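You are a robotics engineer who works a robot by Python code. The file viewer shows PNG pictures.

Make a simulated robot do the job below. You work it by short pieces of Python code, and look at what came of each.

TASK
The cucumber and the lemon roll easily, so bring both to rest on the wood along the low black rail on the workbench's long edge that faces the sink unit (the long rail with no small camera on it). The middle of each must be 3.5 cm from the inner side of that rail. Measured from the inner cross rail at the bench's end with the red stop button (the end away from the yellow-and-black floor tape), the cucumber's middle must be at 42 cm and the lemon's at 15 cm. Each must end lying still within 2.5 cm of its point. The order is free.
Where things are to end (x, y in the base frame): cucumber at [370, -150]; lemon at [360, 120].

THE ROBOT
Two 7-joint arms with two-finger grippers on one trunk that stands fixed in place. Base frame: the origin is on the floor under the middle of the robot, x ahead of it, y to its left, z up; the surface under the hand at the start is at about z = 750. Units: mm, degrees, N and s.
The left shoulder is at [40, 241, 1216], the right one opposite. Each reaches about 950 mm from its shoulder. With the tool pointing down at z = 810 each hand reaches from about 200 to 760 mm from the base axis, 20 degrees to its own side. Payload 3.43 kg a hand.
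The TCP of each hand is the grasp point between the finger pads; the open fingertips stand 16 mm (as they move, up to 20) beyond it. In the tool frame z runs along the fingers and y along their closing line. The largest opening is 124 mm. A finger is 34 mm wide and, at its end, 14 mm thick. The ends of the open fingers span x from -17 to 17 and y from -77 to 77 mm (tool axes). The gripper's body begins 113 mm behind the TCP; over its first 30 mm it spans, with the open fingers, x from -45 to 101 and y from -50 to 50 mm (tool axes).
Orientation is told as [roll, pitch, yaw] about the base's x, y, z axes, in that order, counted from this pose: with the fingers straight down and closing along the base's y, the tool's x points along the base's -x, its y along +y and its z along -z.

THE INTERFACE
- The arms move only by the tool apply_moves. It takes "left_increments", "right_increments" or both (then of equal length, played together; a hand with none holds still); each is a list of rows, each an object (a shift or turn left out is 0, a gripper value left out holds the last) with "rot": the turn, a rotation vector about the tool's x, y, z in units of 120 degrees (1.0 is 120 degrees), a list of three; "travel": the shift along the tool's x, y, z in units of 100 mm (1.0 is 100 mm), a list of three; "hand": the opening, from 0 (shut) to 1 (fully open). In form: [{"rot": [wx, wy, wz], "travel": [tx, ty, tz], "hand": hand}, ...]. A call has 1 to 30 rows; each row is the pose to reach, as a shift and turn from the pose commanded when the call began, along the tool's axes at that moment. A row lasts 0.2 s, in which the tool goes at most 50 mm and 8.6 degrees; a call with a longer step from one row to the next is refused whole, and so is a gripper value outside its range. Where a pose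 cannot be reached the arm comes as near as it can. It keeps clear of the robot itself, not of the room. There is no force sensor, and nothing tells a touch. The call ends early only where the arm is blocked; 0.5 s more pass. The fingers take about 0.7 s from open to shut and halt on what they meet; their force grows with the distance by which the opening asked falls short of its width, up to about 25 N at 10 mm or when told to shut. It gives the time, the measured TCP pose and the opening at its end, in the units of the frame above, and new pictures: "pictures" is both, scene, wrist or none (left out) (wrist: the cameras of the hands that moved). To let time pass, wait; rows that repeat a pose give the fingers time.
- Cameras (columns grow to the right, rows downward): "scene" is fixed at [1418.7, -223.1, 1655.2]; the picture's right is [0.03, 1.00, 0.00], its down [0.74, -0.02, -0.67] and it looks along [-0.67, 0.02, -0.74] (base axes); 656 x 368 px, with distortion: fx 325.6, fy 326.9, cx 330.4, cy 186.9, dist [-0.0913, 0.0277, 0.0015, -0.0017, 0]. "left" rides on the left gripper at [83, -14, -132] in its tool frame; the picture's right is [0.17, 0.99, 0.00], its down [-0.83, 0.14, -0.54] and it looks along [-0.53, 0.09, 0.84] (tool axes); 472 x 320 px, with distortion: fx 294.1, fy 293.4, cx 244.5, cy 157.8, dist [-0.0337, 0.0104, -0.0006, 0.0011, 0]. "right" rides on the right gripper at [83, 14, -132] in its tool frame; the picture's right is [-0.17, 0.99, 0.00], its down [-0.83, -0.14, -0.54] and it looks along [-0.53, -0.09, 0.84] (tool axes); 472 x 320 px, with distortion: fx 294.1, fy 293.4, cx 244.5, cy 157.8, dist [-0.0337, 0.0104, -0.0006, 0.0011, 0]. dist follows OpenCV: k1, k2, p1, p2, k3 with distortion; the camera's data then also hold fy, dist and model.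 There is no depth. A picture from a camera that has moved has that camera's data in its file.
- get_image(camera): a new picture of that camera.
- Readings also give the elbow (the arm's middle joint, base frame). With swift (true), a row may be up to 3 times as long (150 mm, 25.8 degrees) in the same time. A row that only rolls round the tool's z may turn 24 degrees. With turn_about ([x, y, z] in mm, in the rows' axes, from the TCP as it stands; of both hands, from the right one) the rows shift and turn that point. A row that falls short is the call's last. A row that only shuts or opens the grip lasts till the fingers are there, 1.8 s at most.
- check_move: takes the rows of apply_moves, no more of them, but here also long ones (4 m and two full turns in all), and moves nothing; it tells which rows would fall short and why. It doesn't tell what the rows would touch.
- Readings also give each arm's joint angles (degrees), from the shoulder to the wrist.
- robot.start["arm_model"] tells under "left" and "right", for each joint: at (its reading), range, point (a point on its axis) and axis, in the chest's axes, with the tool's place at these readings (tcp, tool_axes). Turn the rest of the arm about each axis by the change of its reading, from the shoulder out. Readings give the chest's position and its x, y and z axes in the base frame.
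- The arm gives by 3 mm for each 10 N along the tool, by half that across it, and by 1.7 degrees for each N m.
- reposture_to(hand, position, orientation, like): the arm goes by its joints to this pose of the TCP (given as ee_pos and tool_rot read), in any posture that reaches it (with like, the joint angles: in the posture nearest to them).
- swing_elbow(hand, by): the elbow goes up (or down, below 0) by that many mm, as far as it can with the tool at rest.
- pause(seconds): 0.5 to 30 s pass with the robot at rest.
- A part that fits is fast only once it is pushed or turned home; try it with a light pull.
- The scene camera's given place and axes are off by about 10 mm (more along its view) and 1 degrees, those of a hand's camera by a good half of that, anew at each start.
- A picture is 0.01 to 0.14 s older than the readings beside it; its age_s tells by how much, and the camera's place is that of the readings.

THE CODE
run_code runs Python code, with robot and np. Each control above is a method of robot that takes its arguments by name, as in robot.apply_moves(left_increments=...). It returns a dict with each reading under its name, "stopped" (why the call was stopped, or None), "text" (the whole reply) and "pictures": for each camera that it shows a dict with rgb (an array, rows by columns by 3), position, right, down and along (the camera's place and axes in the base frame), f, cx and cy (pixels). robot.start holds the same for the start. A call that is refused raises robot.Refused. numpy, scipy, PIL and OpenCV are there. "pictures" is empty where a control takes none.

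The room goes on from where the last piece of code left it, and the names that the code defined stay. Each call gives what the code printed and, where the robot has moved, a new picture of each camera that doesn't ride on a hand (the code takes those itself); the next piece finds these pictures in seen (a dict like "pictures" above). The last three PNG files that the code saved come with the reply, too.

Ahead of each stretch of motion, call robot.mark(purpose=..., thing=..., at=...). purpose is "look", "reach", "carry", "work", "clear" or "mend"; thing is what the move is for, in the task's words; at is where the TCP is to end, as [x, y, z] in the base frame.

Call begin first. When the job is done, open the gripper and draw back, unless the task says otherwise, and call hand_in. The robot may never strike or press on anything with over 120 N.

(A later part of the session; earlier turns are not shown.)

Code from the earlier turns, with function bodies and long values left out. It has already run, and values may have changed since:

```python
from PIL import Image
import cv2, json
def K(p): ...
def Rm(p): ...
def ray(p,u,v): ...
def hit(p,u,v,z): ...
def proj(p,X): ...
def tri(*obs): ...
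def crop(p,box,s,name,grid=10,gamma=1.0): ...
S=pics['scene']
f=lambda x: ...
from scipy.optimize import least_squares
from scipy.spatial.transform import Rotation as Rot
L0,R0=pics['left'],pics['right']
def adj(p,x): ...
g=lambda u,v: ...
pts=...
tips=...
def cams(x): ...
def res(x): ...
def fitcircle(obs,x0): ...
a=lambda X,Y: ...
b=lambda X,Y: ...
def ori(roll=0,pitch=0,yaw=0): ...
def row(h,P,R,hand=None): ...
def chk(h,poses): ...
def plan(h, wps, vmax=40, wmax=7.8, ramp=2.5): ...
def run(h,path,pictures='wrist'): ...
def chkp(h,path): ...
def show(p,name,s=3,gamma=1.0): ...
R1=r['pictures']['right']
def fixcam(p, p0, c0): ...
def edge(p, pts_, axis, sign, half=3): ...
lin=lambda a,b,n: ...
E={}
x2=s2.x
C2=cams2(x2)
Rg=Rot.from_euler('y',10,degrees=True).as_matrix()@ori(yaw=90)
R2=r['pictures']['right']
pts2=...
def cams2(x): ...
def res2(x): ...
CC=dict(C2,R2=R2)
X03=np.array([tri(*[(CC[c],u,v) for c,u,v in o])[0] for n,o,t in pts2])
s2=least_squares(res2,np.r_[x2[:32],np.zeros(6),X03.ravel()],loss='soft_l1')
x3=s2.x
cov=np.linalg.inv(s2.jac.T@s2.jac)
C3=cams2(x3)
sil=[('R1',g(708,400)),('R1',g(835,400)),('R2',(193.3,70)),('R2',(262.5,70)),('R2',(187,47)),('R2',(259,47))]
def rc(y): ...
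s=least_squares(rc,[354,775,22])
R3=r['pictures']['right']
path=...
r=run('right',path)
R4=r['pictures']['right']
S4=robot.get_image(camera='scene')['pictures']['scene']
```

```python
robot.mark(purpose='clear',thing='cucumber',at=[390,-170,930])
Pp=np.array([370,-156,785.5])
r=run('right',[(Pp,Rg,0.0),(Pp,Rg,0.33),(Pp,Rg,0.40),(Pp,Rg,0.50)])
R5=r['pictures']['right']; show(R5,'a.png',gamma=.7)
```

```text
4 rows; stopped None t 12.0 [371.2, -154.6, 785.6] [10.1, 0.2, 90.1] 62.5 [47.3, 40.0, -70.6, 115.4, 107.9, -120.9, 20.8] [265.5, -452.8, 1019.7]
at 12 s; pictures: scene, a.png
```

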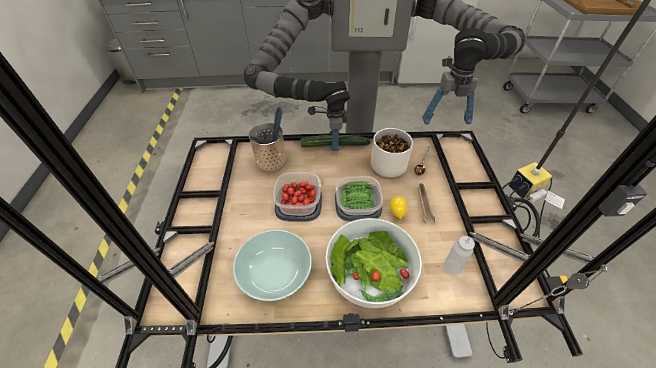

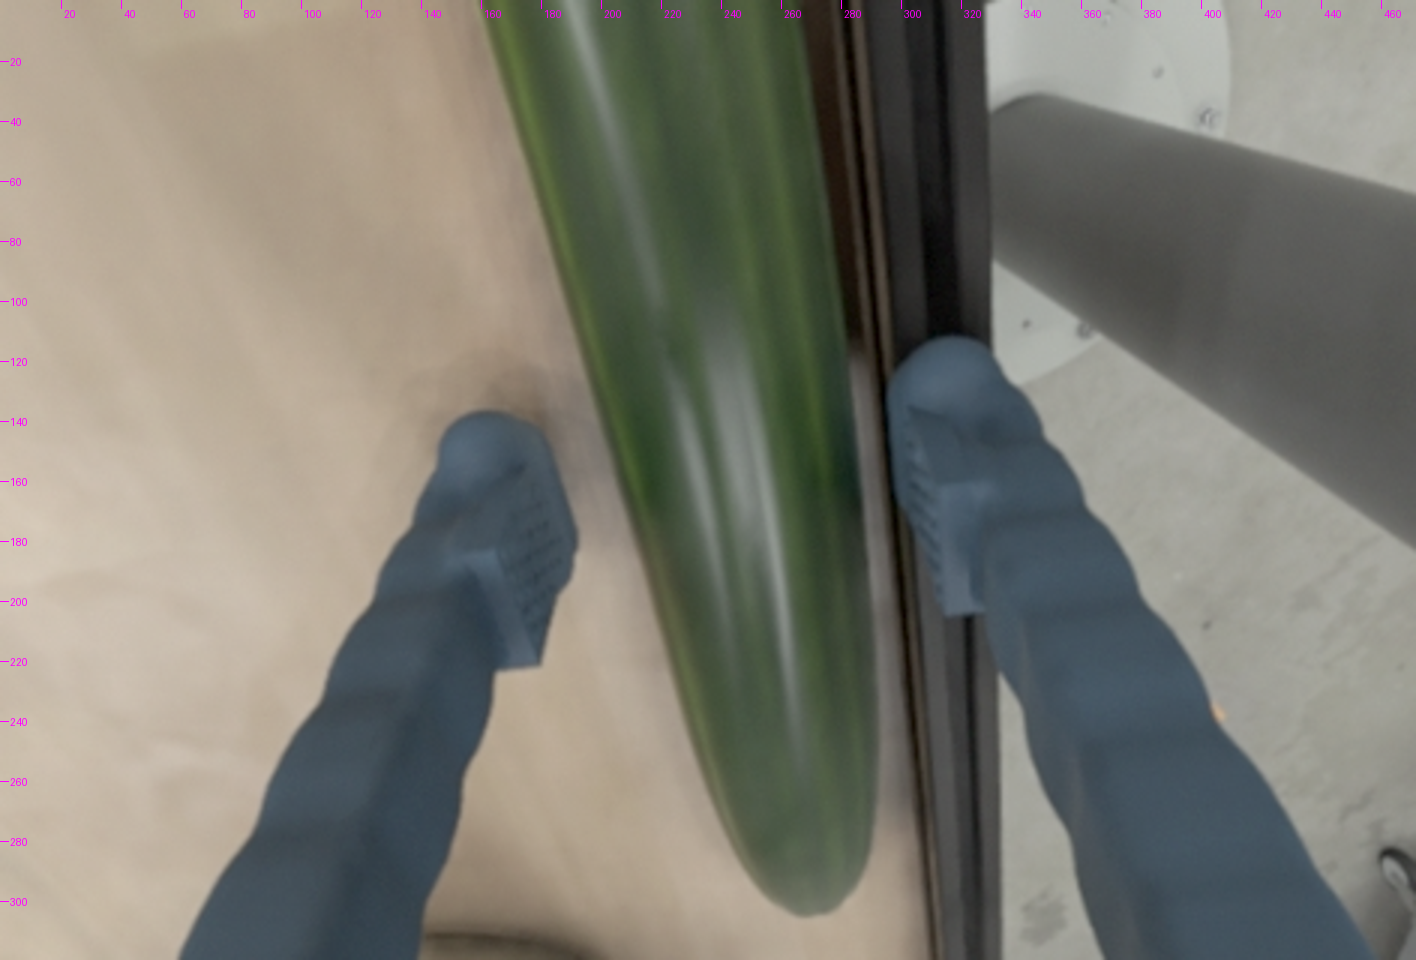

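```python
path=plan('right',[([377,-157,835],Rg,0.56),([395,-190,950],Rg,0.8)],vmax=38,ramp=2.5)
chkp('right',path)
r=run('right',path)
R6=r['pictures']['right']; show(R6,'a.png',gamma=.7)
Rl=ori(pitch=-10)
path=plan('left',[([712,54,868],Rl,0.62)],vmax=42,ramp=2.5)
chkp('left',path)
robot.mark(purpose='reach',thing='lemon',at=[726,51,782])
r=run('left',path,pictures=None)
L1=robot.get_image(camera='left')['pictures']['left']; show(L1,'b.png')
```

```text
8 every row is in reach
8 rows; stopped None t 14.8 [392.6, -189.0, 950.6] [9.9, 0.1, 90.2] 98.8 [72.3, 47.3, -72.9, 121.0, 137.3, -128.7, 29.1] [300.6, -490.2, 1142.7]
9 every row is in reach
9 rows; stopped None t 18.1 [710.5, 53.5, 867.8] [-0.1, -10.0, 0.1] 76.1 [71.2, 4.6, -66.7, 48.1, 87.4, -102.3, 71.0] [392.9, 243.2, 1108.6]
at 18 s; pictures: scene, a.png, b.png
```

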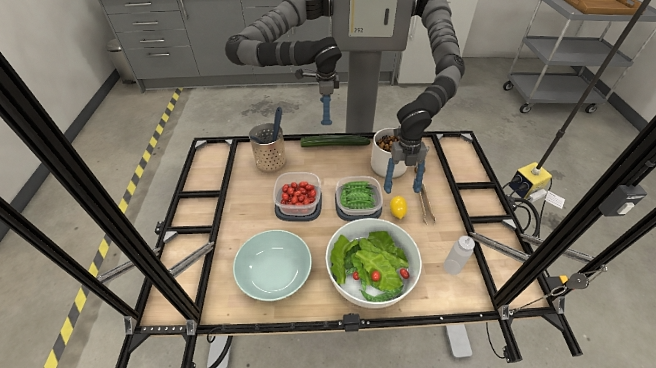

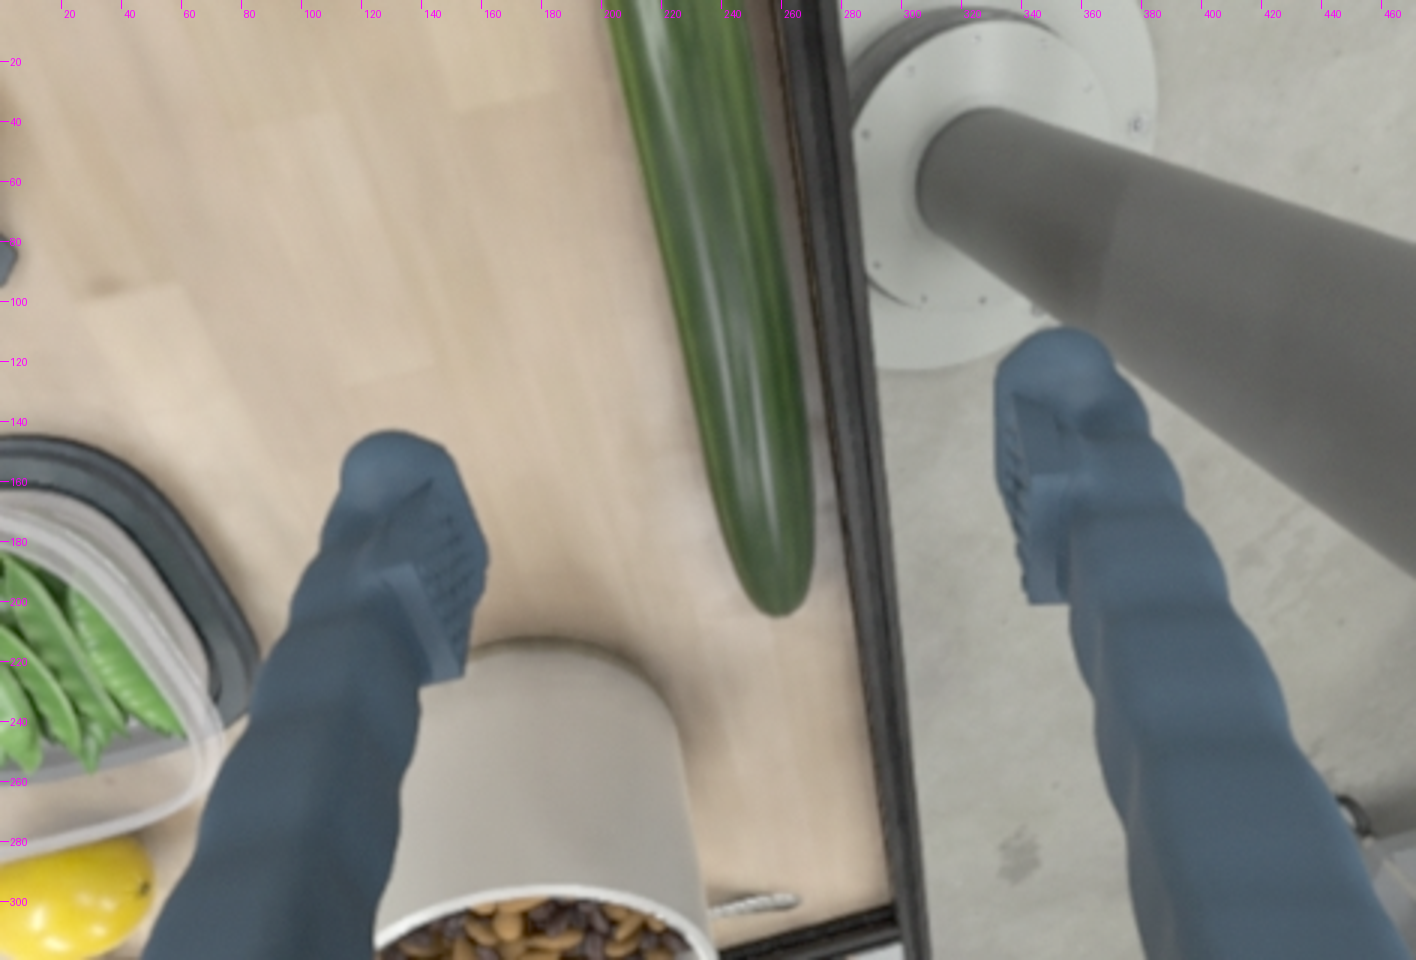

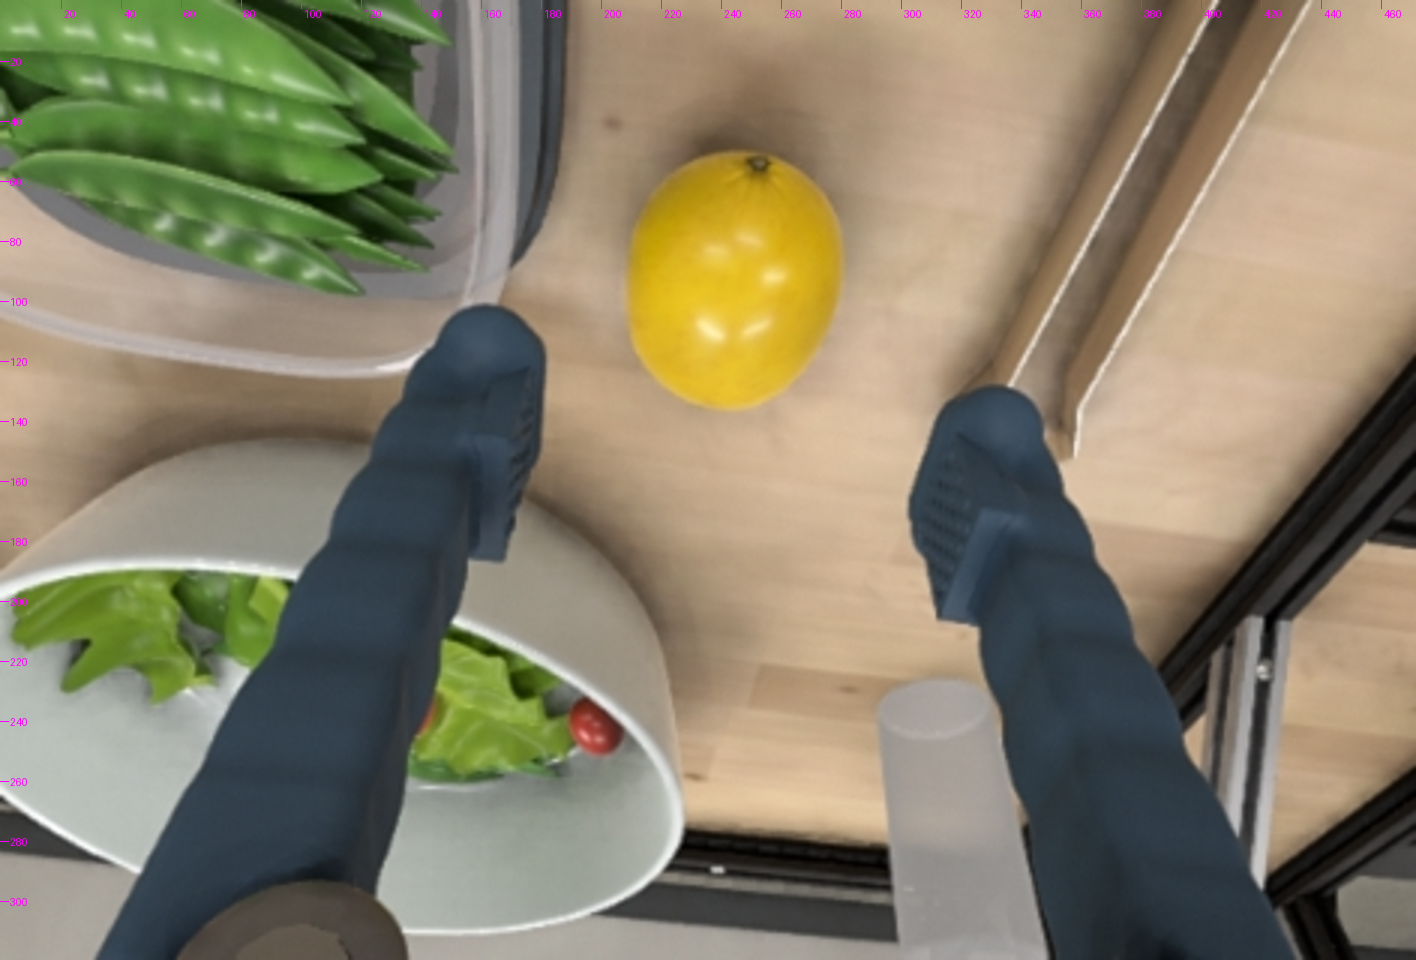

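```python
L1c=fixcam(L1,L0,C3['L'])
for nm,p in (('fix',L1c),('raw',L1)):
    print(nm,'stem',tri((p,*g(759,163)),(C3['R'],*g(1358,377)),(C3['R1'],*g(52,715))))
    print(nm,'centre',tri((p,*g(735,280)),(C3['R'],*g(1338,440)),(C3['S'],398.2,206)))
    print([hit(p,*g(*q),782).round(1).tolist() for q in [(628,268),(843,272),(735,280)]])
    print('box',[hit(p,*g(*q),803).round(1).tolist() for q in [(518,60),(517,200),(505,280),(470,340)]],'lid',[hit(p,*g(*q),762).round(1).tolist() for q in [(567,60),(558,180),(520,262)]])
print('k1',tri((L1c,*g(850,689)),(C3['L'],*g(545,717)),(C3['S'],437.6,265.8)))
print('knot',hit(L1c,*g(613,123),753))
# ellipsoid fit from outlines
def outline(p,seed,n=24):
    a=p['rgb'].astype(float); m=((a[...,0]-a[...,2])/(a[...,0]+1)>.6)&(a[...,0]>a[...,1])&(a[...,0]>90)
    m=cv2.morphologyEx(m.astype(np.uint8),cv2.MORPH_CLOSE,np.ones((3,3)))
    cs=cv2.findContours(m,cv2.RETR_EXTERNAL,cv2.CHAIN_APPROX_NONE)[0]
    c=[c for c in cs if cv2.pointPolygonTest(c,seed,False)>0][0][:,0].astype(float)
    d=c-c.mean(0); c=c+.5*d/np.linalg.norm(d,axis=1)[:,None]
    return c[np.linspace(0,len(c)-1,n).astype(int)]
obs=[(L1c,outline(L1,(245,93)),1),(C3['R'],outline(R0,(446,146)),.5),(C3['S'],outline(S,(398,206)),.3)]
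def re(y):
    c=y[:3]; Q=Rot.from_euler('z',y[5],degrees=True).as_matrix(); D=np.diag([1/y[3],1/y[4],1/y[4]])@Q.T; o=[]
    for p,uv,w in obs:
        for u,v in uv:
            d=D@ray(p,u,v); d/=np.linalg.norm(d); q=D@(c-p['position']); o.append(w*(np.linalg.norm(q-d*(q@d))-1)*30)
    return o
s=least_squares(re,[724,50,782,38,29,0],loss='soft_l1'); print(s.x,np.std(s.fun))
chk('left',[([726,51,781],Rl),([715,56,860],Rl),([640,90,950],Rl),([540,110,958],Rl),([430,120,950],Rl),([375,120,890],Rl),([371,120,781],Rl),([371,130,900],Rl),([400,200,980],Rl)])
```

```text
fix stem (array([687.9,  51. , 786.7]), [[0.1, -0.0], [0.6, -0.0], [-0.3, -0.4]])
fix centre (array([722.7,  49.8, 783. ]), [[-1.3, 0.8], [0.0, -0.6], [0.2, 0.0]])
[[723.9, 22.6, 782.0], [714.9, 78.0, 782.0], [722.4, 50.8, 782.0]]
box [[668.4, -1.7, 803.0], [698.8, -1.8, 803.0], [720.0, -4.7, 803.0], [739.2, -13.8, 803.0]] lid [[680.9, 1.5, 762.0], [712.4, 0.3, 762.0], [739.3, -9.9, 762.0]]
raw stem (array([688.4,  51.9, 785.7]), [[-0.9, 0.7], [0.8, -0.1], [0.3, -0.4]])
raw centre (array([722.4,  50.5, 782.4]), [[-2.5, 1.2], [0.3, -1.1], [0.4, 0.0]])
[[722.8, 24.5, 782.0], [713.9, 79.1, 782.0], [721.3, 52.2, 782.0]]
box [[668.2, 0.5, 803.0], [698.1, 0.4, 803.0], [718.9, -2.4, 803.0], [737.6, -11.2, 803.0]] lid [[680.5, 3.6, 762.0], [711.6, 2.5, 762.0], [738.0, -7.4, 762.0]]
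k1 (array([939.5, 140.3, 754.9]), [[0.7, 0.2], [-0.5, -0.1], [0.0, 0.1]])
knot [698.18  12.82 753.  ]
[725.39  49.96 779.93  35.16  28.12  -3.65] 0.8422138774433469
every row is in reach
at 18 s; pictures: scene
```

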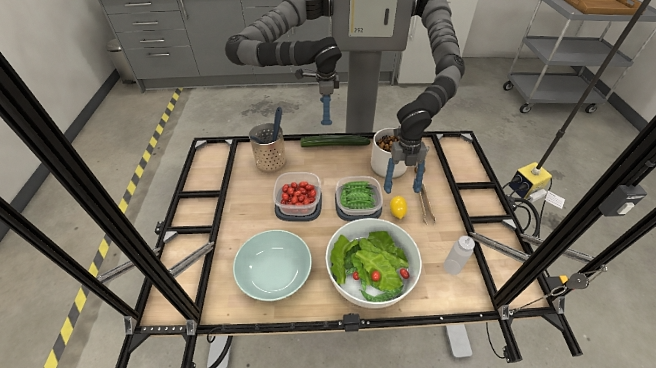

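```python
path=plan('left',[([719,53,830],Rl,0.545),([725,52.5,781],Rl,0.545)],vmax=26,ramp=2)
path=[(p,R,0.545) for p,R,h in path]
path+=[(np.array([725,51.5,781.]),Rl,0.545),(np.array([725,51.5,781.]),Rl,0.38)]
r=run('left',path)
L2=r['pictures']['left']; show(L2,'a.png')
```

```text
8 rows; stopped None t 20.6 [726.1, 51.3, 780.2] [-0.2, -10.0, 0.0] 52.3 [69.2, -6.4, -67.1, 21.3, 78.9, -83.5, 51.6] [382.7, 169.6, 1097.9]
at 21 s; pictures: scene, a.png
```

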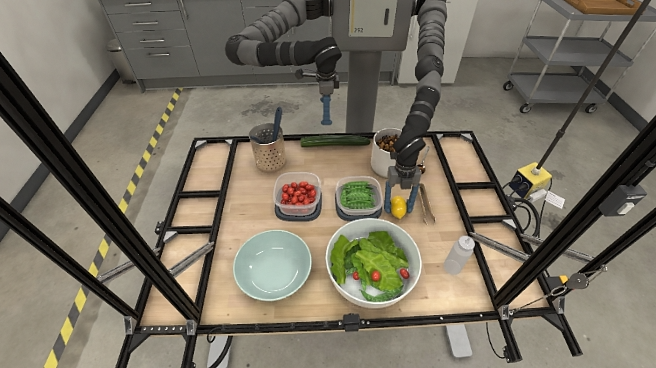

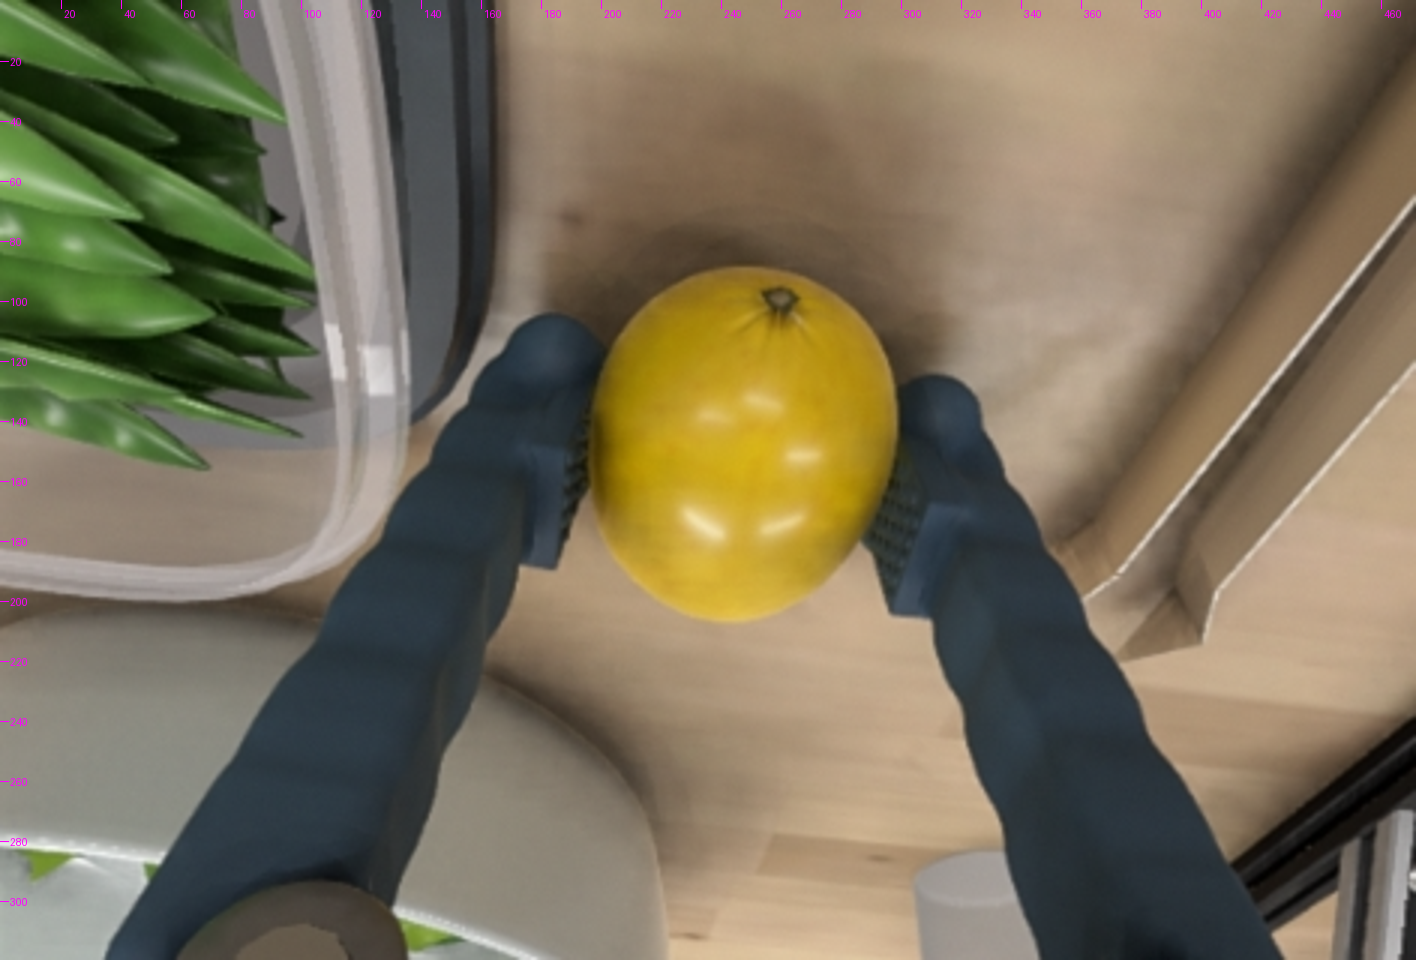

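```python
hh=0.36
path=plan('left',[([718,56,850],Rl,hh),([650,100,940],Rl,hh),([540,130,955],Rl,hh),([425,130,942],Rl,hh),([378,122,880],Rl,hh),([372,120,815],Rl,hh)],vmax=42,ramp=3)
chkp('left',path)
robot.mark(purpose='carry',thing='lemon',at=[371,120,781])
r=run('left',path,pictures=None)
L3=robot.get_image(camera='left')['pictures']['left']; show(L3,'a.png',gamma=.8)
R7=robot.get_image(camera='right')['pictures']['right']; show(R7,'b.png',gamma=.8)
```

```text
17 every row is in reach
17 rows; stopped None t 24.6 [372.9, 121.8, 817.1] [0.0, -10.0, 0.1] 52.1 [53.9, 40.0, -81.8, 130.4, 87.9, -116.4, 125.0] [287.8, 451.1, 1041.1]
at 25 s; pictures: scene, a.png, b.png
```

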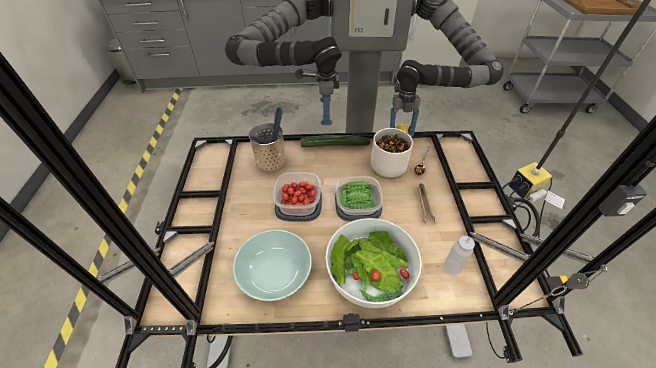

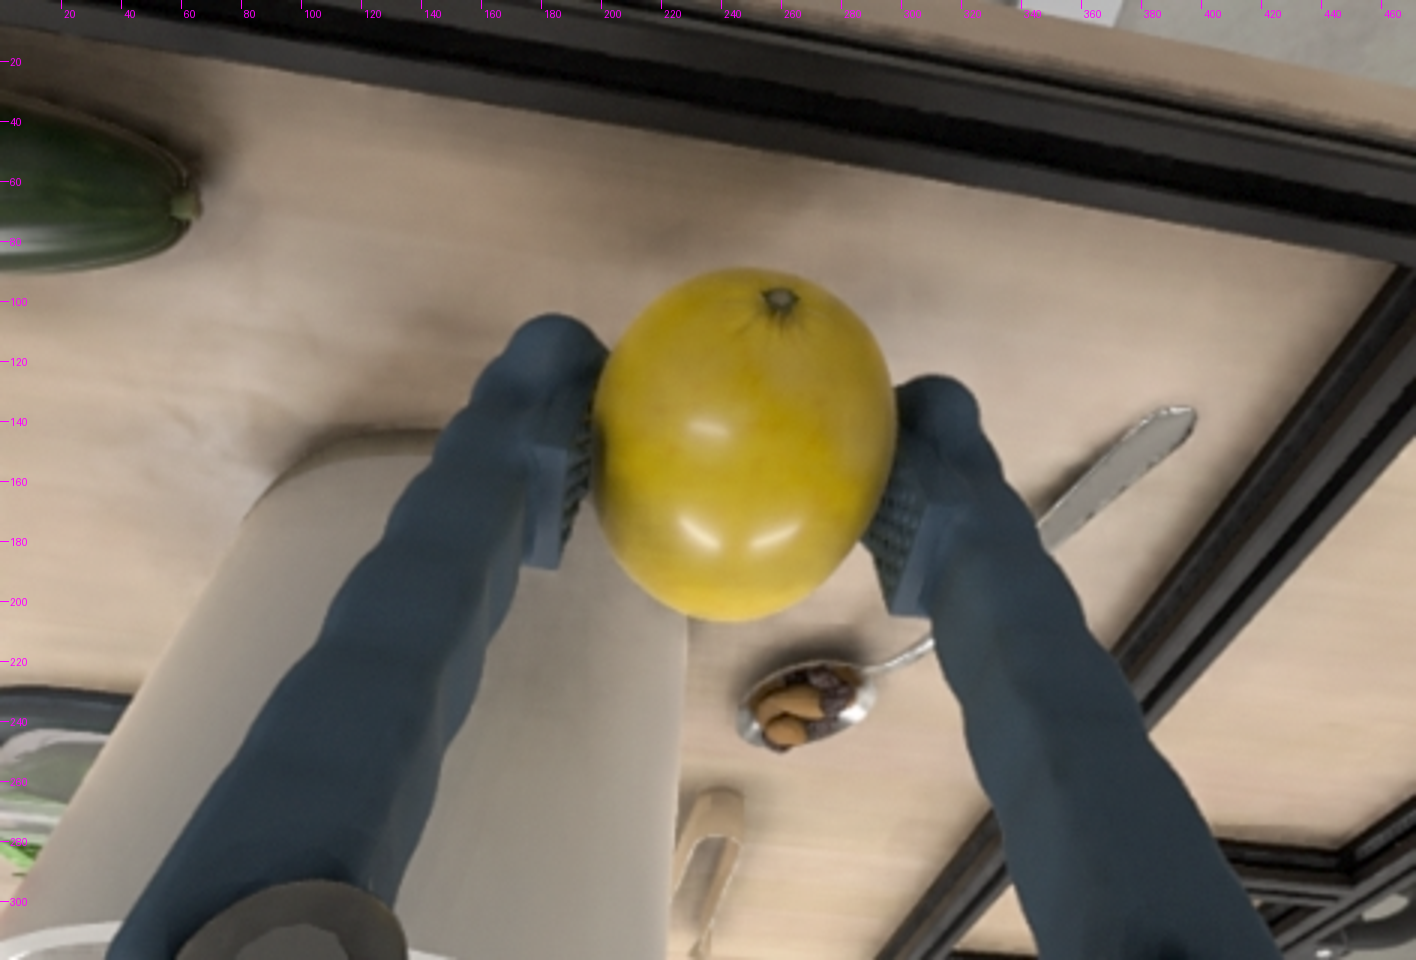

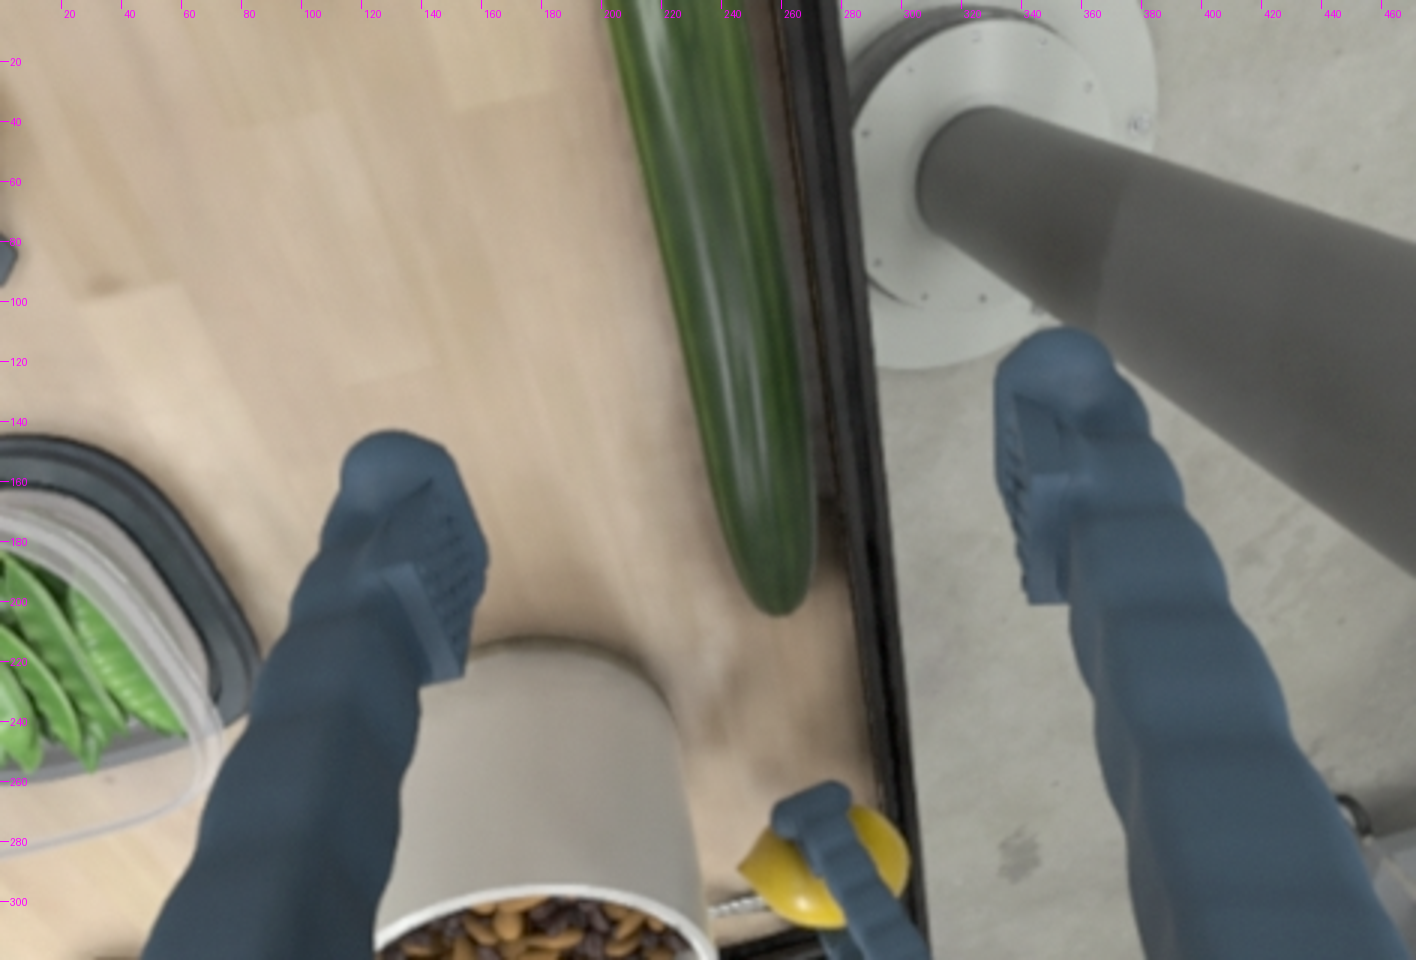

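```python
L3c=fixcam(L3,L0,C3['L']); R7c=fixcam(R7,R0,C3['R'])
for p in (L3c,L3):
    print('rail top inner',[hit(p,*g(*q),772).round(1).tolist() for q in [(300,72),(760,148),(1200,228)]])
    print('cross base',[hit(p,*g(*q),752).round(1).tolist() for q in [(1395,266),(1115,648)]])
print('cuc tip',tri((L3c,*g(198,208)),(R7c,*g(779,615))))
print('spoon end',tri((L3c,*g(1192,410)),(C3['R1'],260.3,281),(C3['R2'],247.8,312.3)))
print('stem',tri((L3c,*g(780,300)),(R7c,*g(909,858))), 'nub',hit(R7c,*g(738,868),814))
```

```text
rail top inner [[331.7, 32.2, 772.0], [331.5, 116.8, 772.0], [331.7, 205.0, 772.0]]
cross base [[340.4, 265.3, 752.0], [487.8, 267.9, 752.0]]
rail top inner [[331.6, 35.0, 772.0], [331.2, 118.1, 772.0], [331.3, 204.9, 772.0]]
cross base [[339.8, 264.7, 752.0], [484.3, 266.9, 752.0]]
cuc tip (array([369.5,   1.9, 763.5]), [[1.1, 2.3], [0.8, -0.7]])
spoon end (array([387.7, 240.6, 754.5]), [[0.5, 1.9], [0.7, -0.2], [-0.4, -0.8]])
stem (array([334.2, 121.5, 823.8]), [[1.5, 4.7], [0.7, -1.3]]) nub [418.43 110.64 814.  ]
at 25 s; pictures: none, as the robot has not moved
```

```python
Pq=np.array([370,118.5,779.5])
path=plan('left',[(Pq,Rl,hh)],vmax=16,ramp=2)
r=run('left',path,pictures=None)
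print(r['left_ee_pos'])
if abs(r['left_ee_pos'][2]-780)<2.0:
    robot.mark(purpose='clear',thing='lemon',at=[390,190,960])
    r=run('left',[(Pq,Rl,0.43),(Pq,Rl,0.49),(Pq,Rl,0.60)])
L4=robot.get_image(camera='left')['pictures']['left']; show(L4,'a.png',gamma=.8)
R8=robot.get_image(camera='right')['pictures']['right']; crop(R8,(200,200,340,320),8,'b.png',gamma=.7)
```

```text
5 rows; stopped None t 26.0 [370.4, 119.6, 781.2] [-0.1, -10.0, 0.1] 52.1 [49.6, 39.2, -82.8, 127.2, 80.8, -112.7, 121.4] [273.0, 449.2, 1023.4]
[370.4, 119.6, 781.2]
3 rows; stopped None t 27.5 [370.5, 119.6, 781.2] [-0.1, -10.0, 0.1] 74.2 [49.5, 39.2, -82.7, 127.2, 80.8, -112.6, 121.3] [273.0, 449.2, 1023.4]
at 28 s; pictures: scene, a.png, b.png
```

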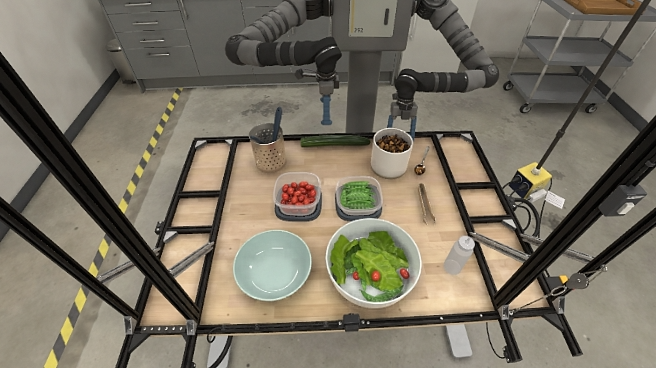

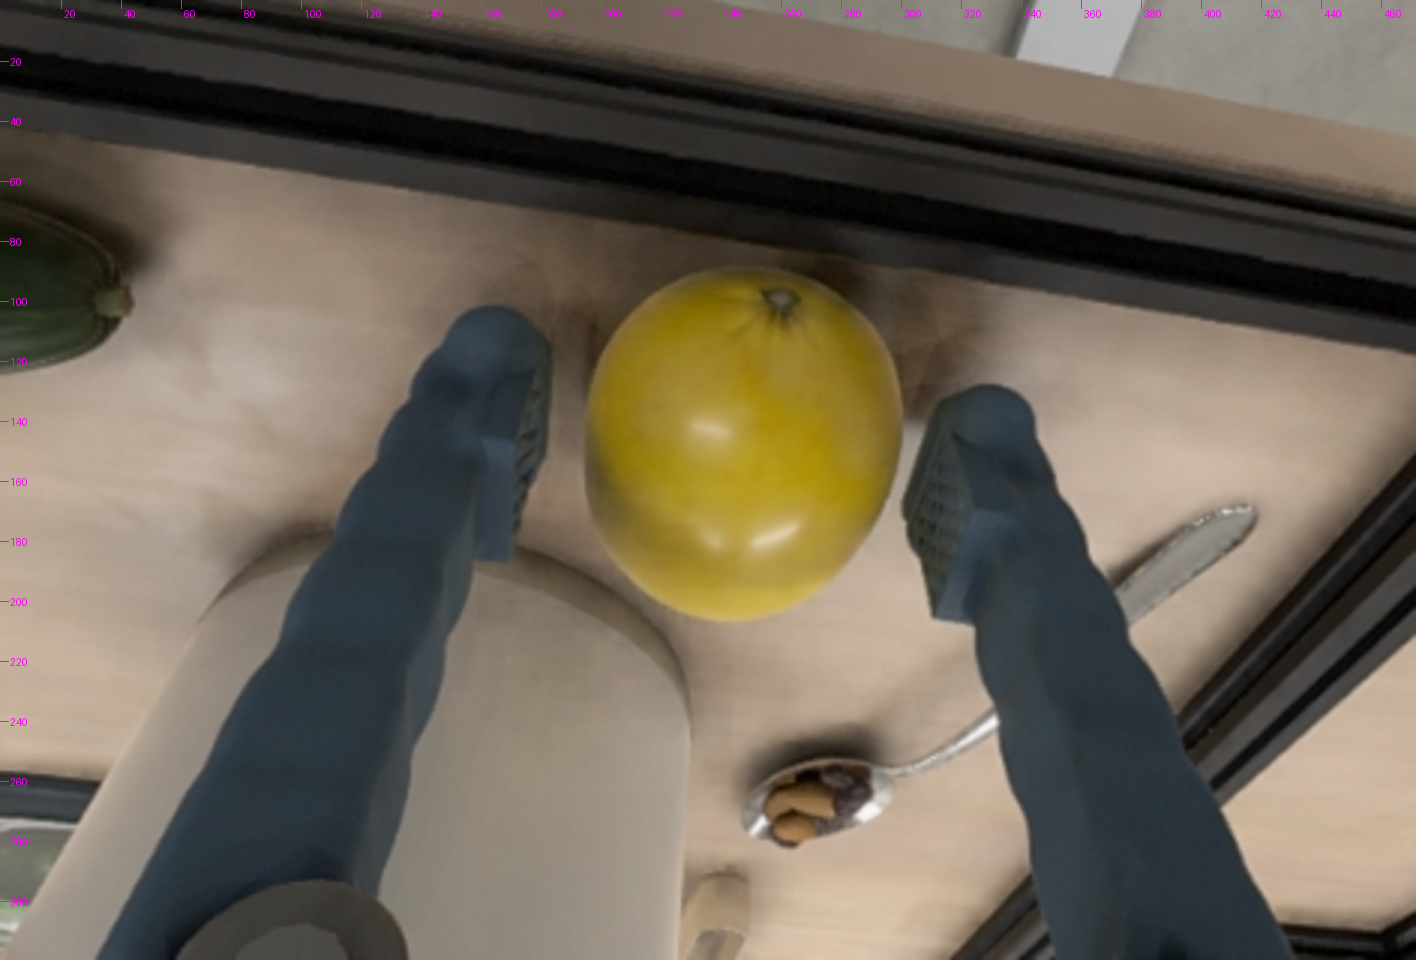

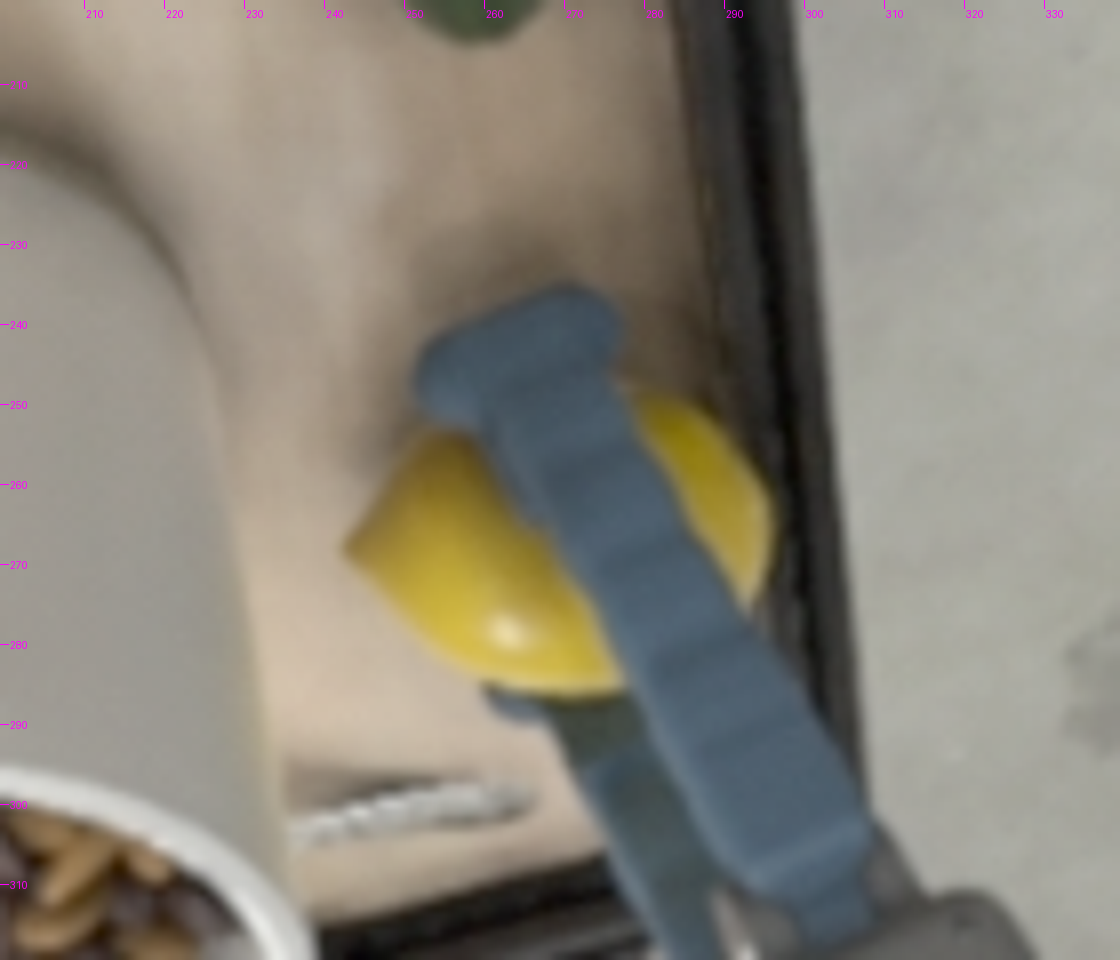

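```python
path=plan('left',[([368,120,840],Rl,0.68),([375,165,945],Rl,0.9)],vmax=38,ramp=2.5)
chkp('left',path)
r=run('left',path,pictures=None)
A={c:robot.get_image(camera=c)['pictures'][c] for c in ('left','right','scene')}
robot.pause(seconds=3)
B={c:robot.get_image(camera=c)['pictures'][c] for c in ('left','right','scene')}
show(B['left'],'a.png',gamma=.8); show(B['right'],'b.png',gamma=.8)
Image.fromarray(np.vstack([cv2.resize(p['rgb'][100:320,210:500],None,fx=3,fy=3,interpolation=cv2.INTER_CUBIC) for p in (S,B['scene'])])).save('c.png')
Sf=C3['S']
print('cuc ends',hit(Sf,300.3,141.5,773),hit(Sf,370,140.5,770))
Rb=fixcam(B['right'],R0,C3['R'])
print('cuc sides',hit(Rb,*g(668,280),773),hit(Rb,*g(793,265),773))
for D in (A,B):
    o=outline(D['right'],(268,268)).mean(0); print('lemon px',o,hit(Rb,*o,780))
```

```text
8 every row is in reach
8 rows; stopped None t 29.7 [375.4, 168.5, 945.2] [0.1, -10.0, -0.2] 110.6 [71.5, 48.4, -76.0, 139.3, 114.3, -122.7, 129.5] [293.5, 494.3, 1136.4]
cuc ends [ 362.56 -295.19  773.  ] [363.13  -3.75 770.  ]
cuc sides [ 388.75 -171.87  773.  ] [ 342.82 -167.06  773.  ]
lemon px [271.46 266.61] [371.62 120.76 780.  ]
lemon px [270.87 267.19] [372.72 121.79 780.  ]
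at 33 s; pictures: scene, a.png, b.png, c.png
```

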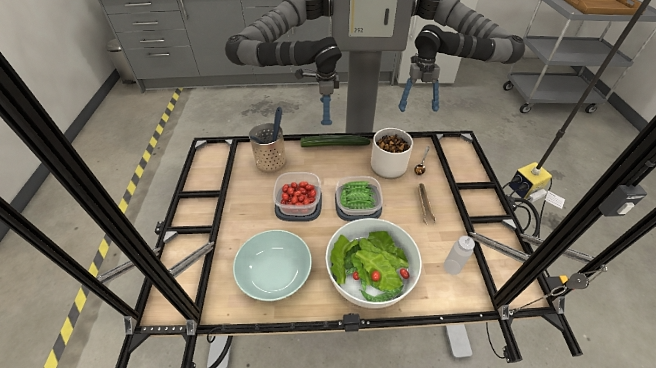

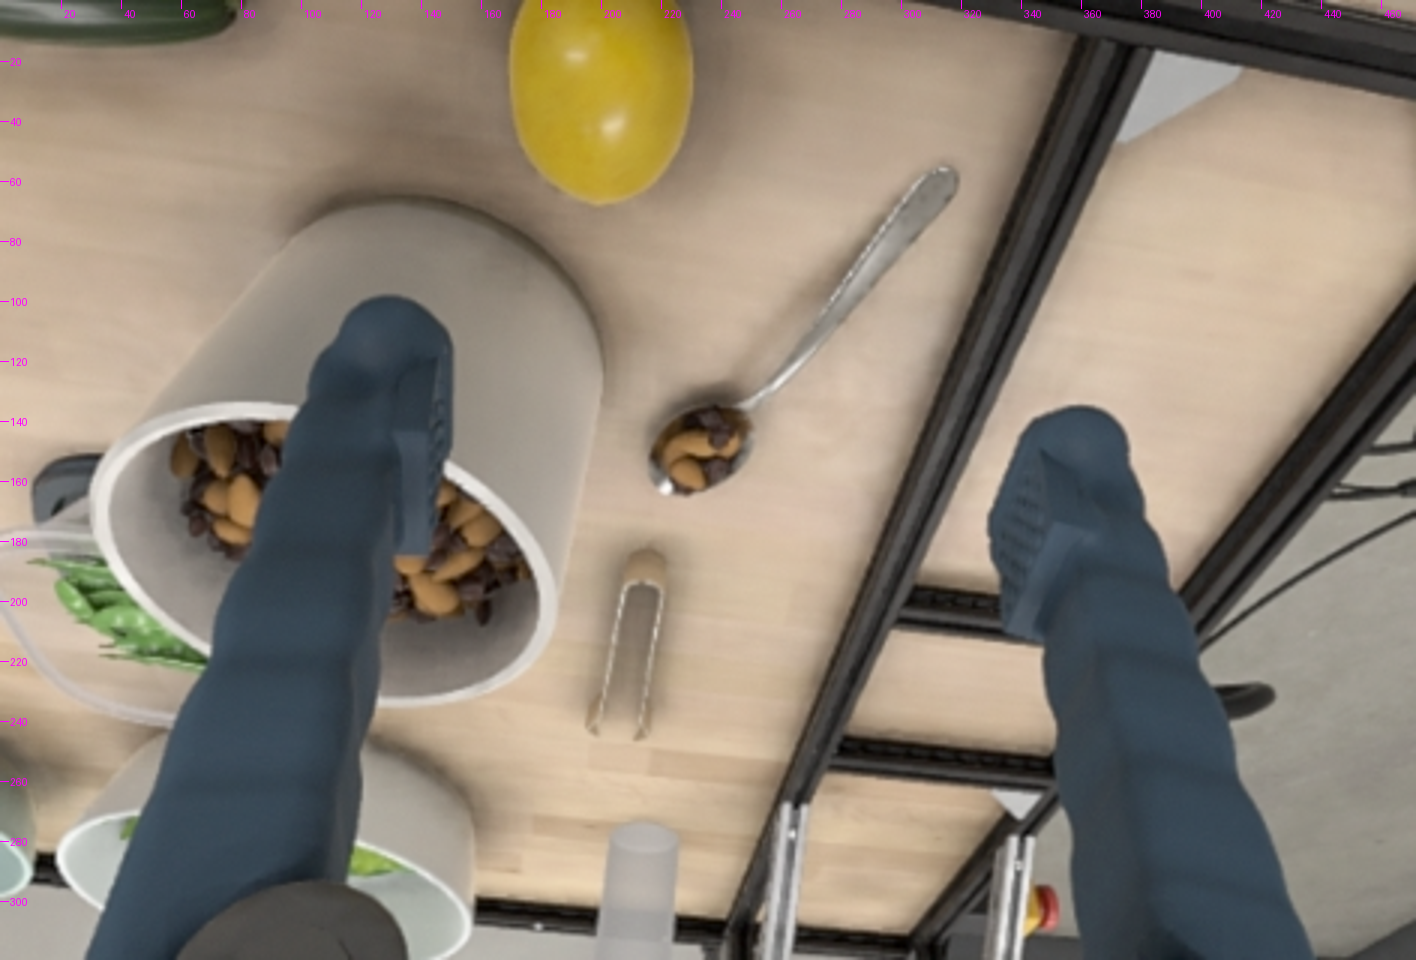

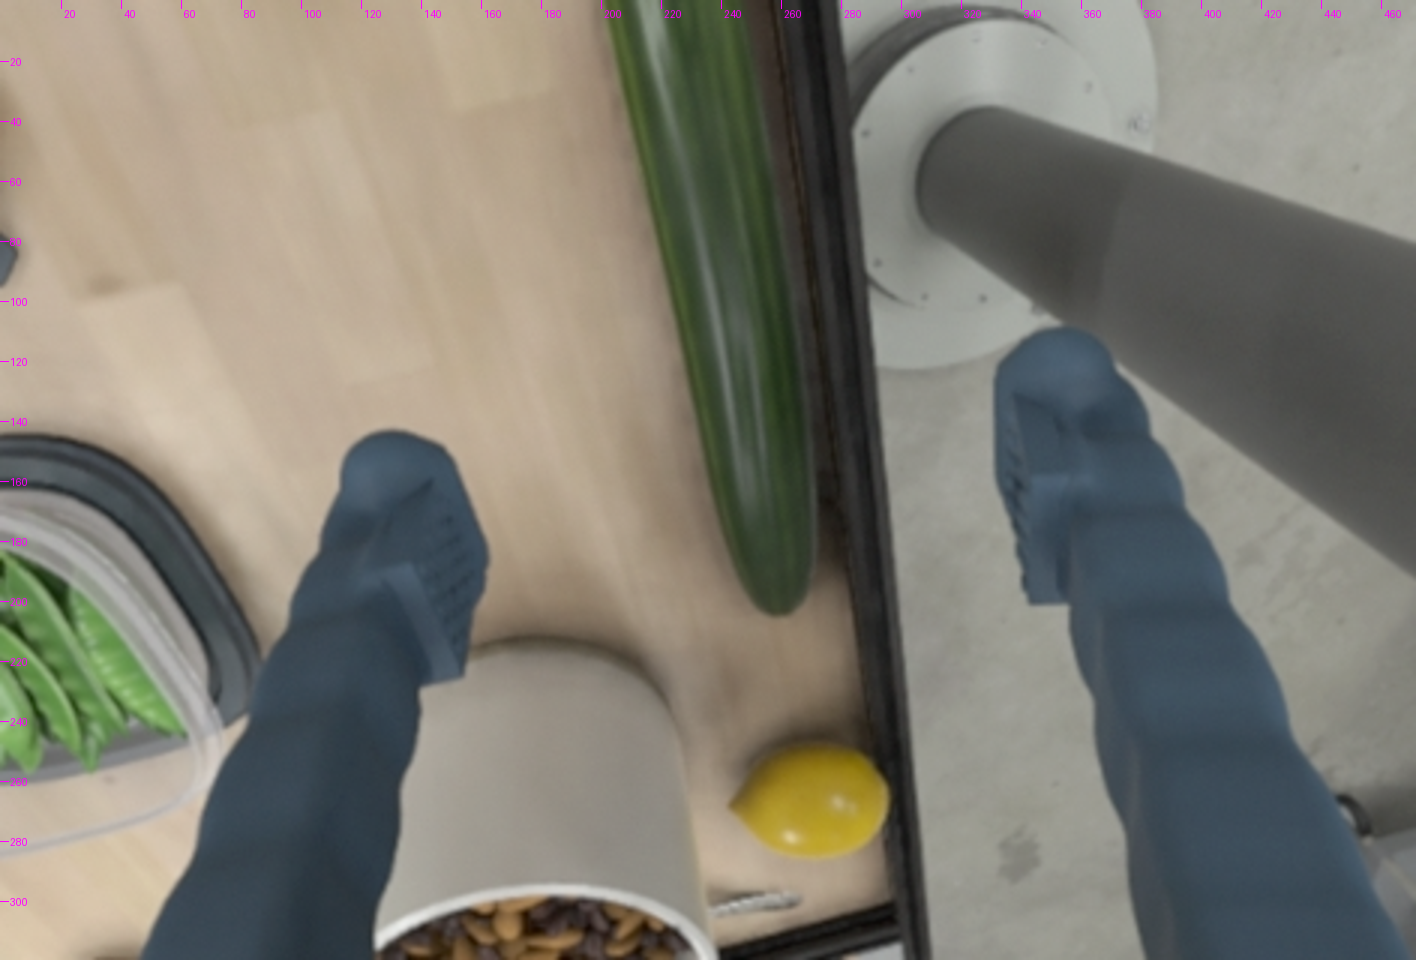

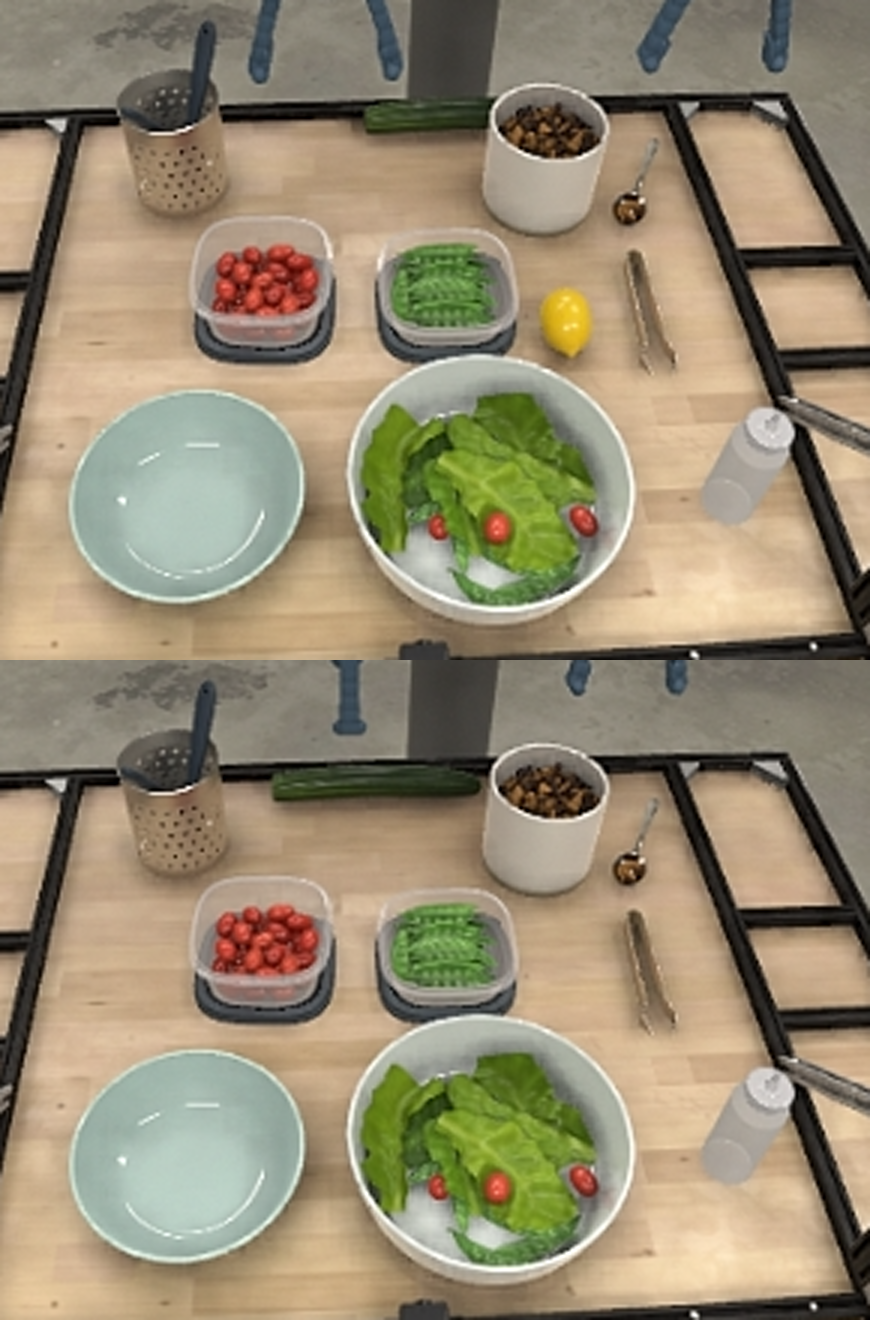

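```python
robot.pause(seconds=5)
D={c:robot.get_image(camera=c)['pictures'][c] for c in ('left','right')}
for X in (A,B,D):
    print(outline(X['left'],(200,30),200).mean(0),outline(X['right'],(268,268),200).mean(0))
Image.fromarray(np.hstack([cv2.resize(X['right']['rgb'][170:310,220:320],None,fx=5,fy=5,interpolation=cv2.INTER_CUBIC) for X in (A,B,D)])).save('a.png')
Image.fromarray(np.hstack([cv2.resize(X['left']['rgb'][0:100,150:250],None,fx=5,fy=5,interpolation=cv2.INTER_CUBIC) for X in (A,B,D)])).save('b.png')
```

```text
[199.59  27.91] [271.42 267.24]
[199.56  27.91] [270.96 267.9 ]
[199.56  27.9 ] [271.47 267.4 ]
at 38 s; pictures: scene, a.png, b.png
```

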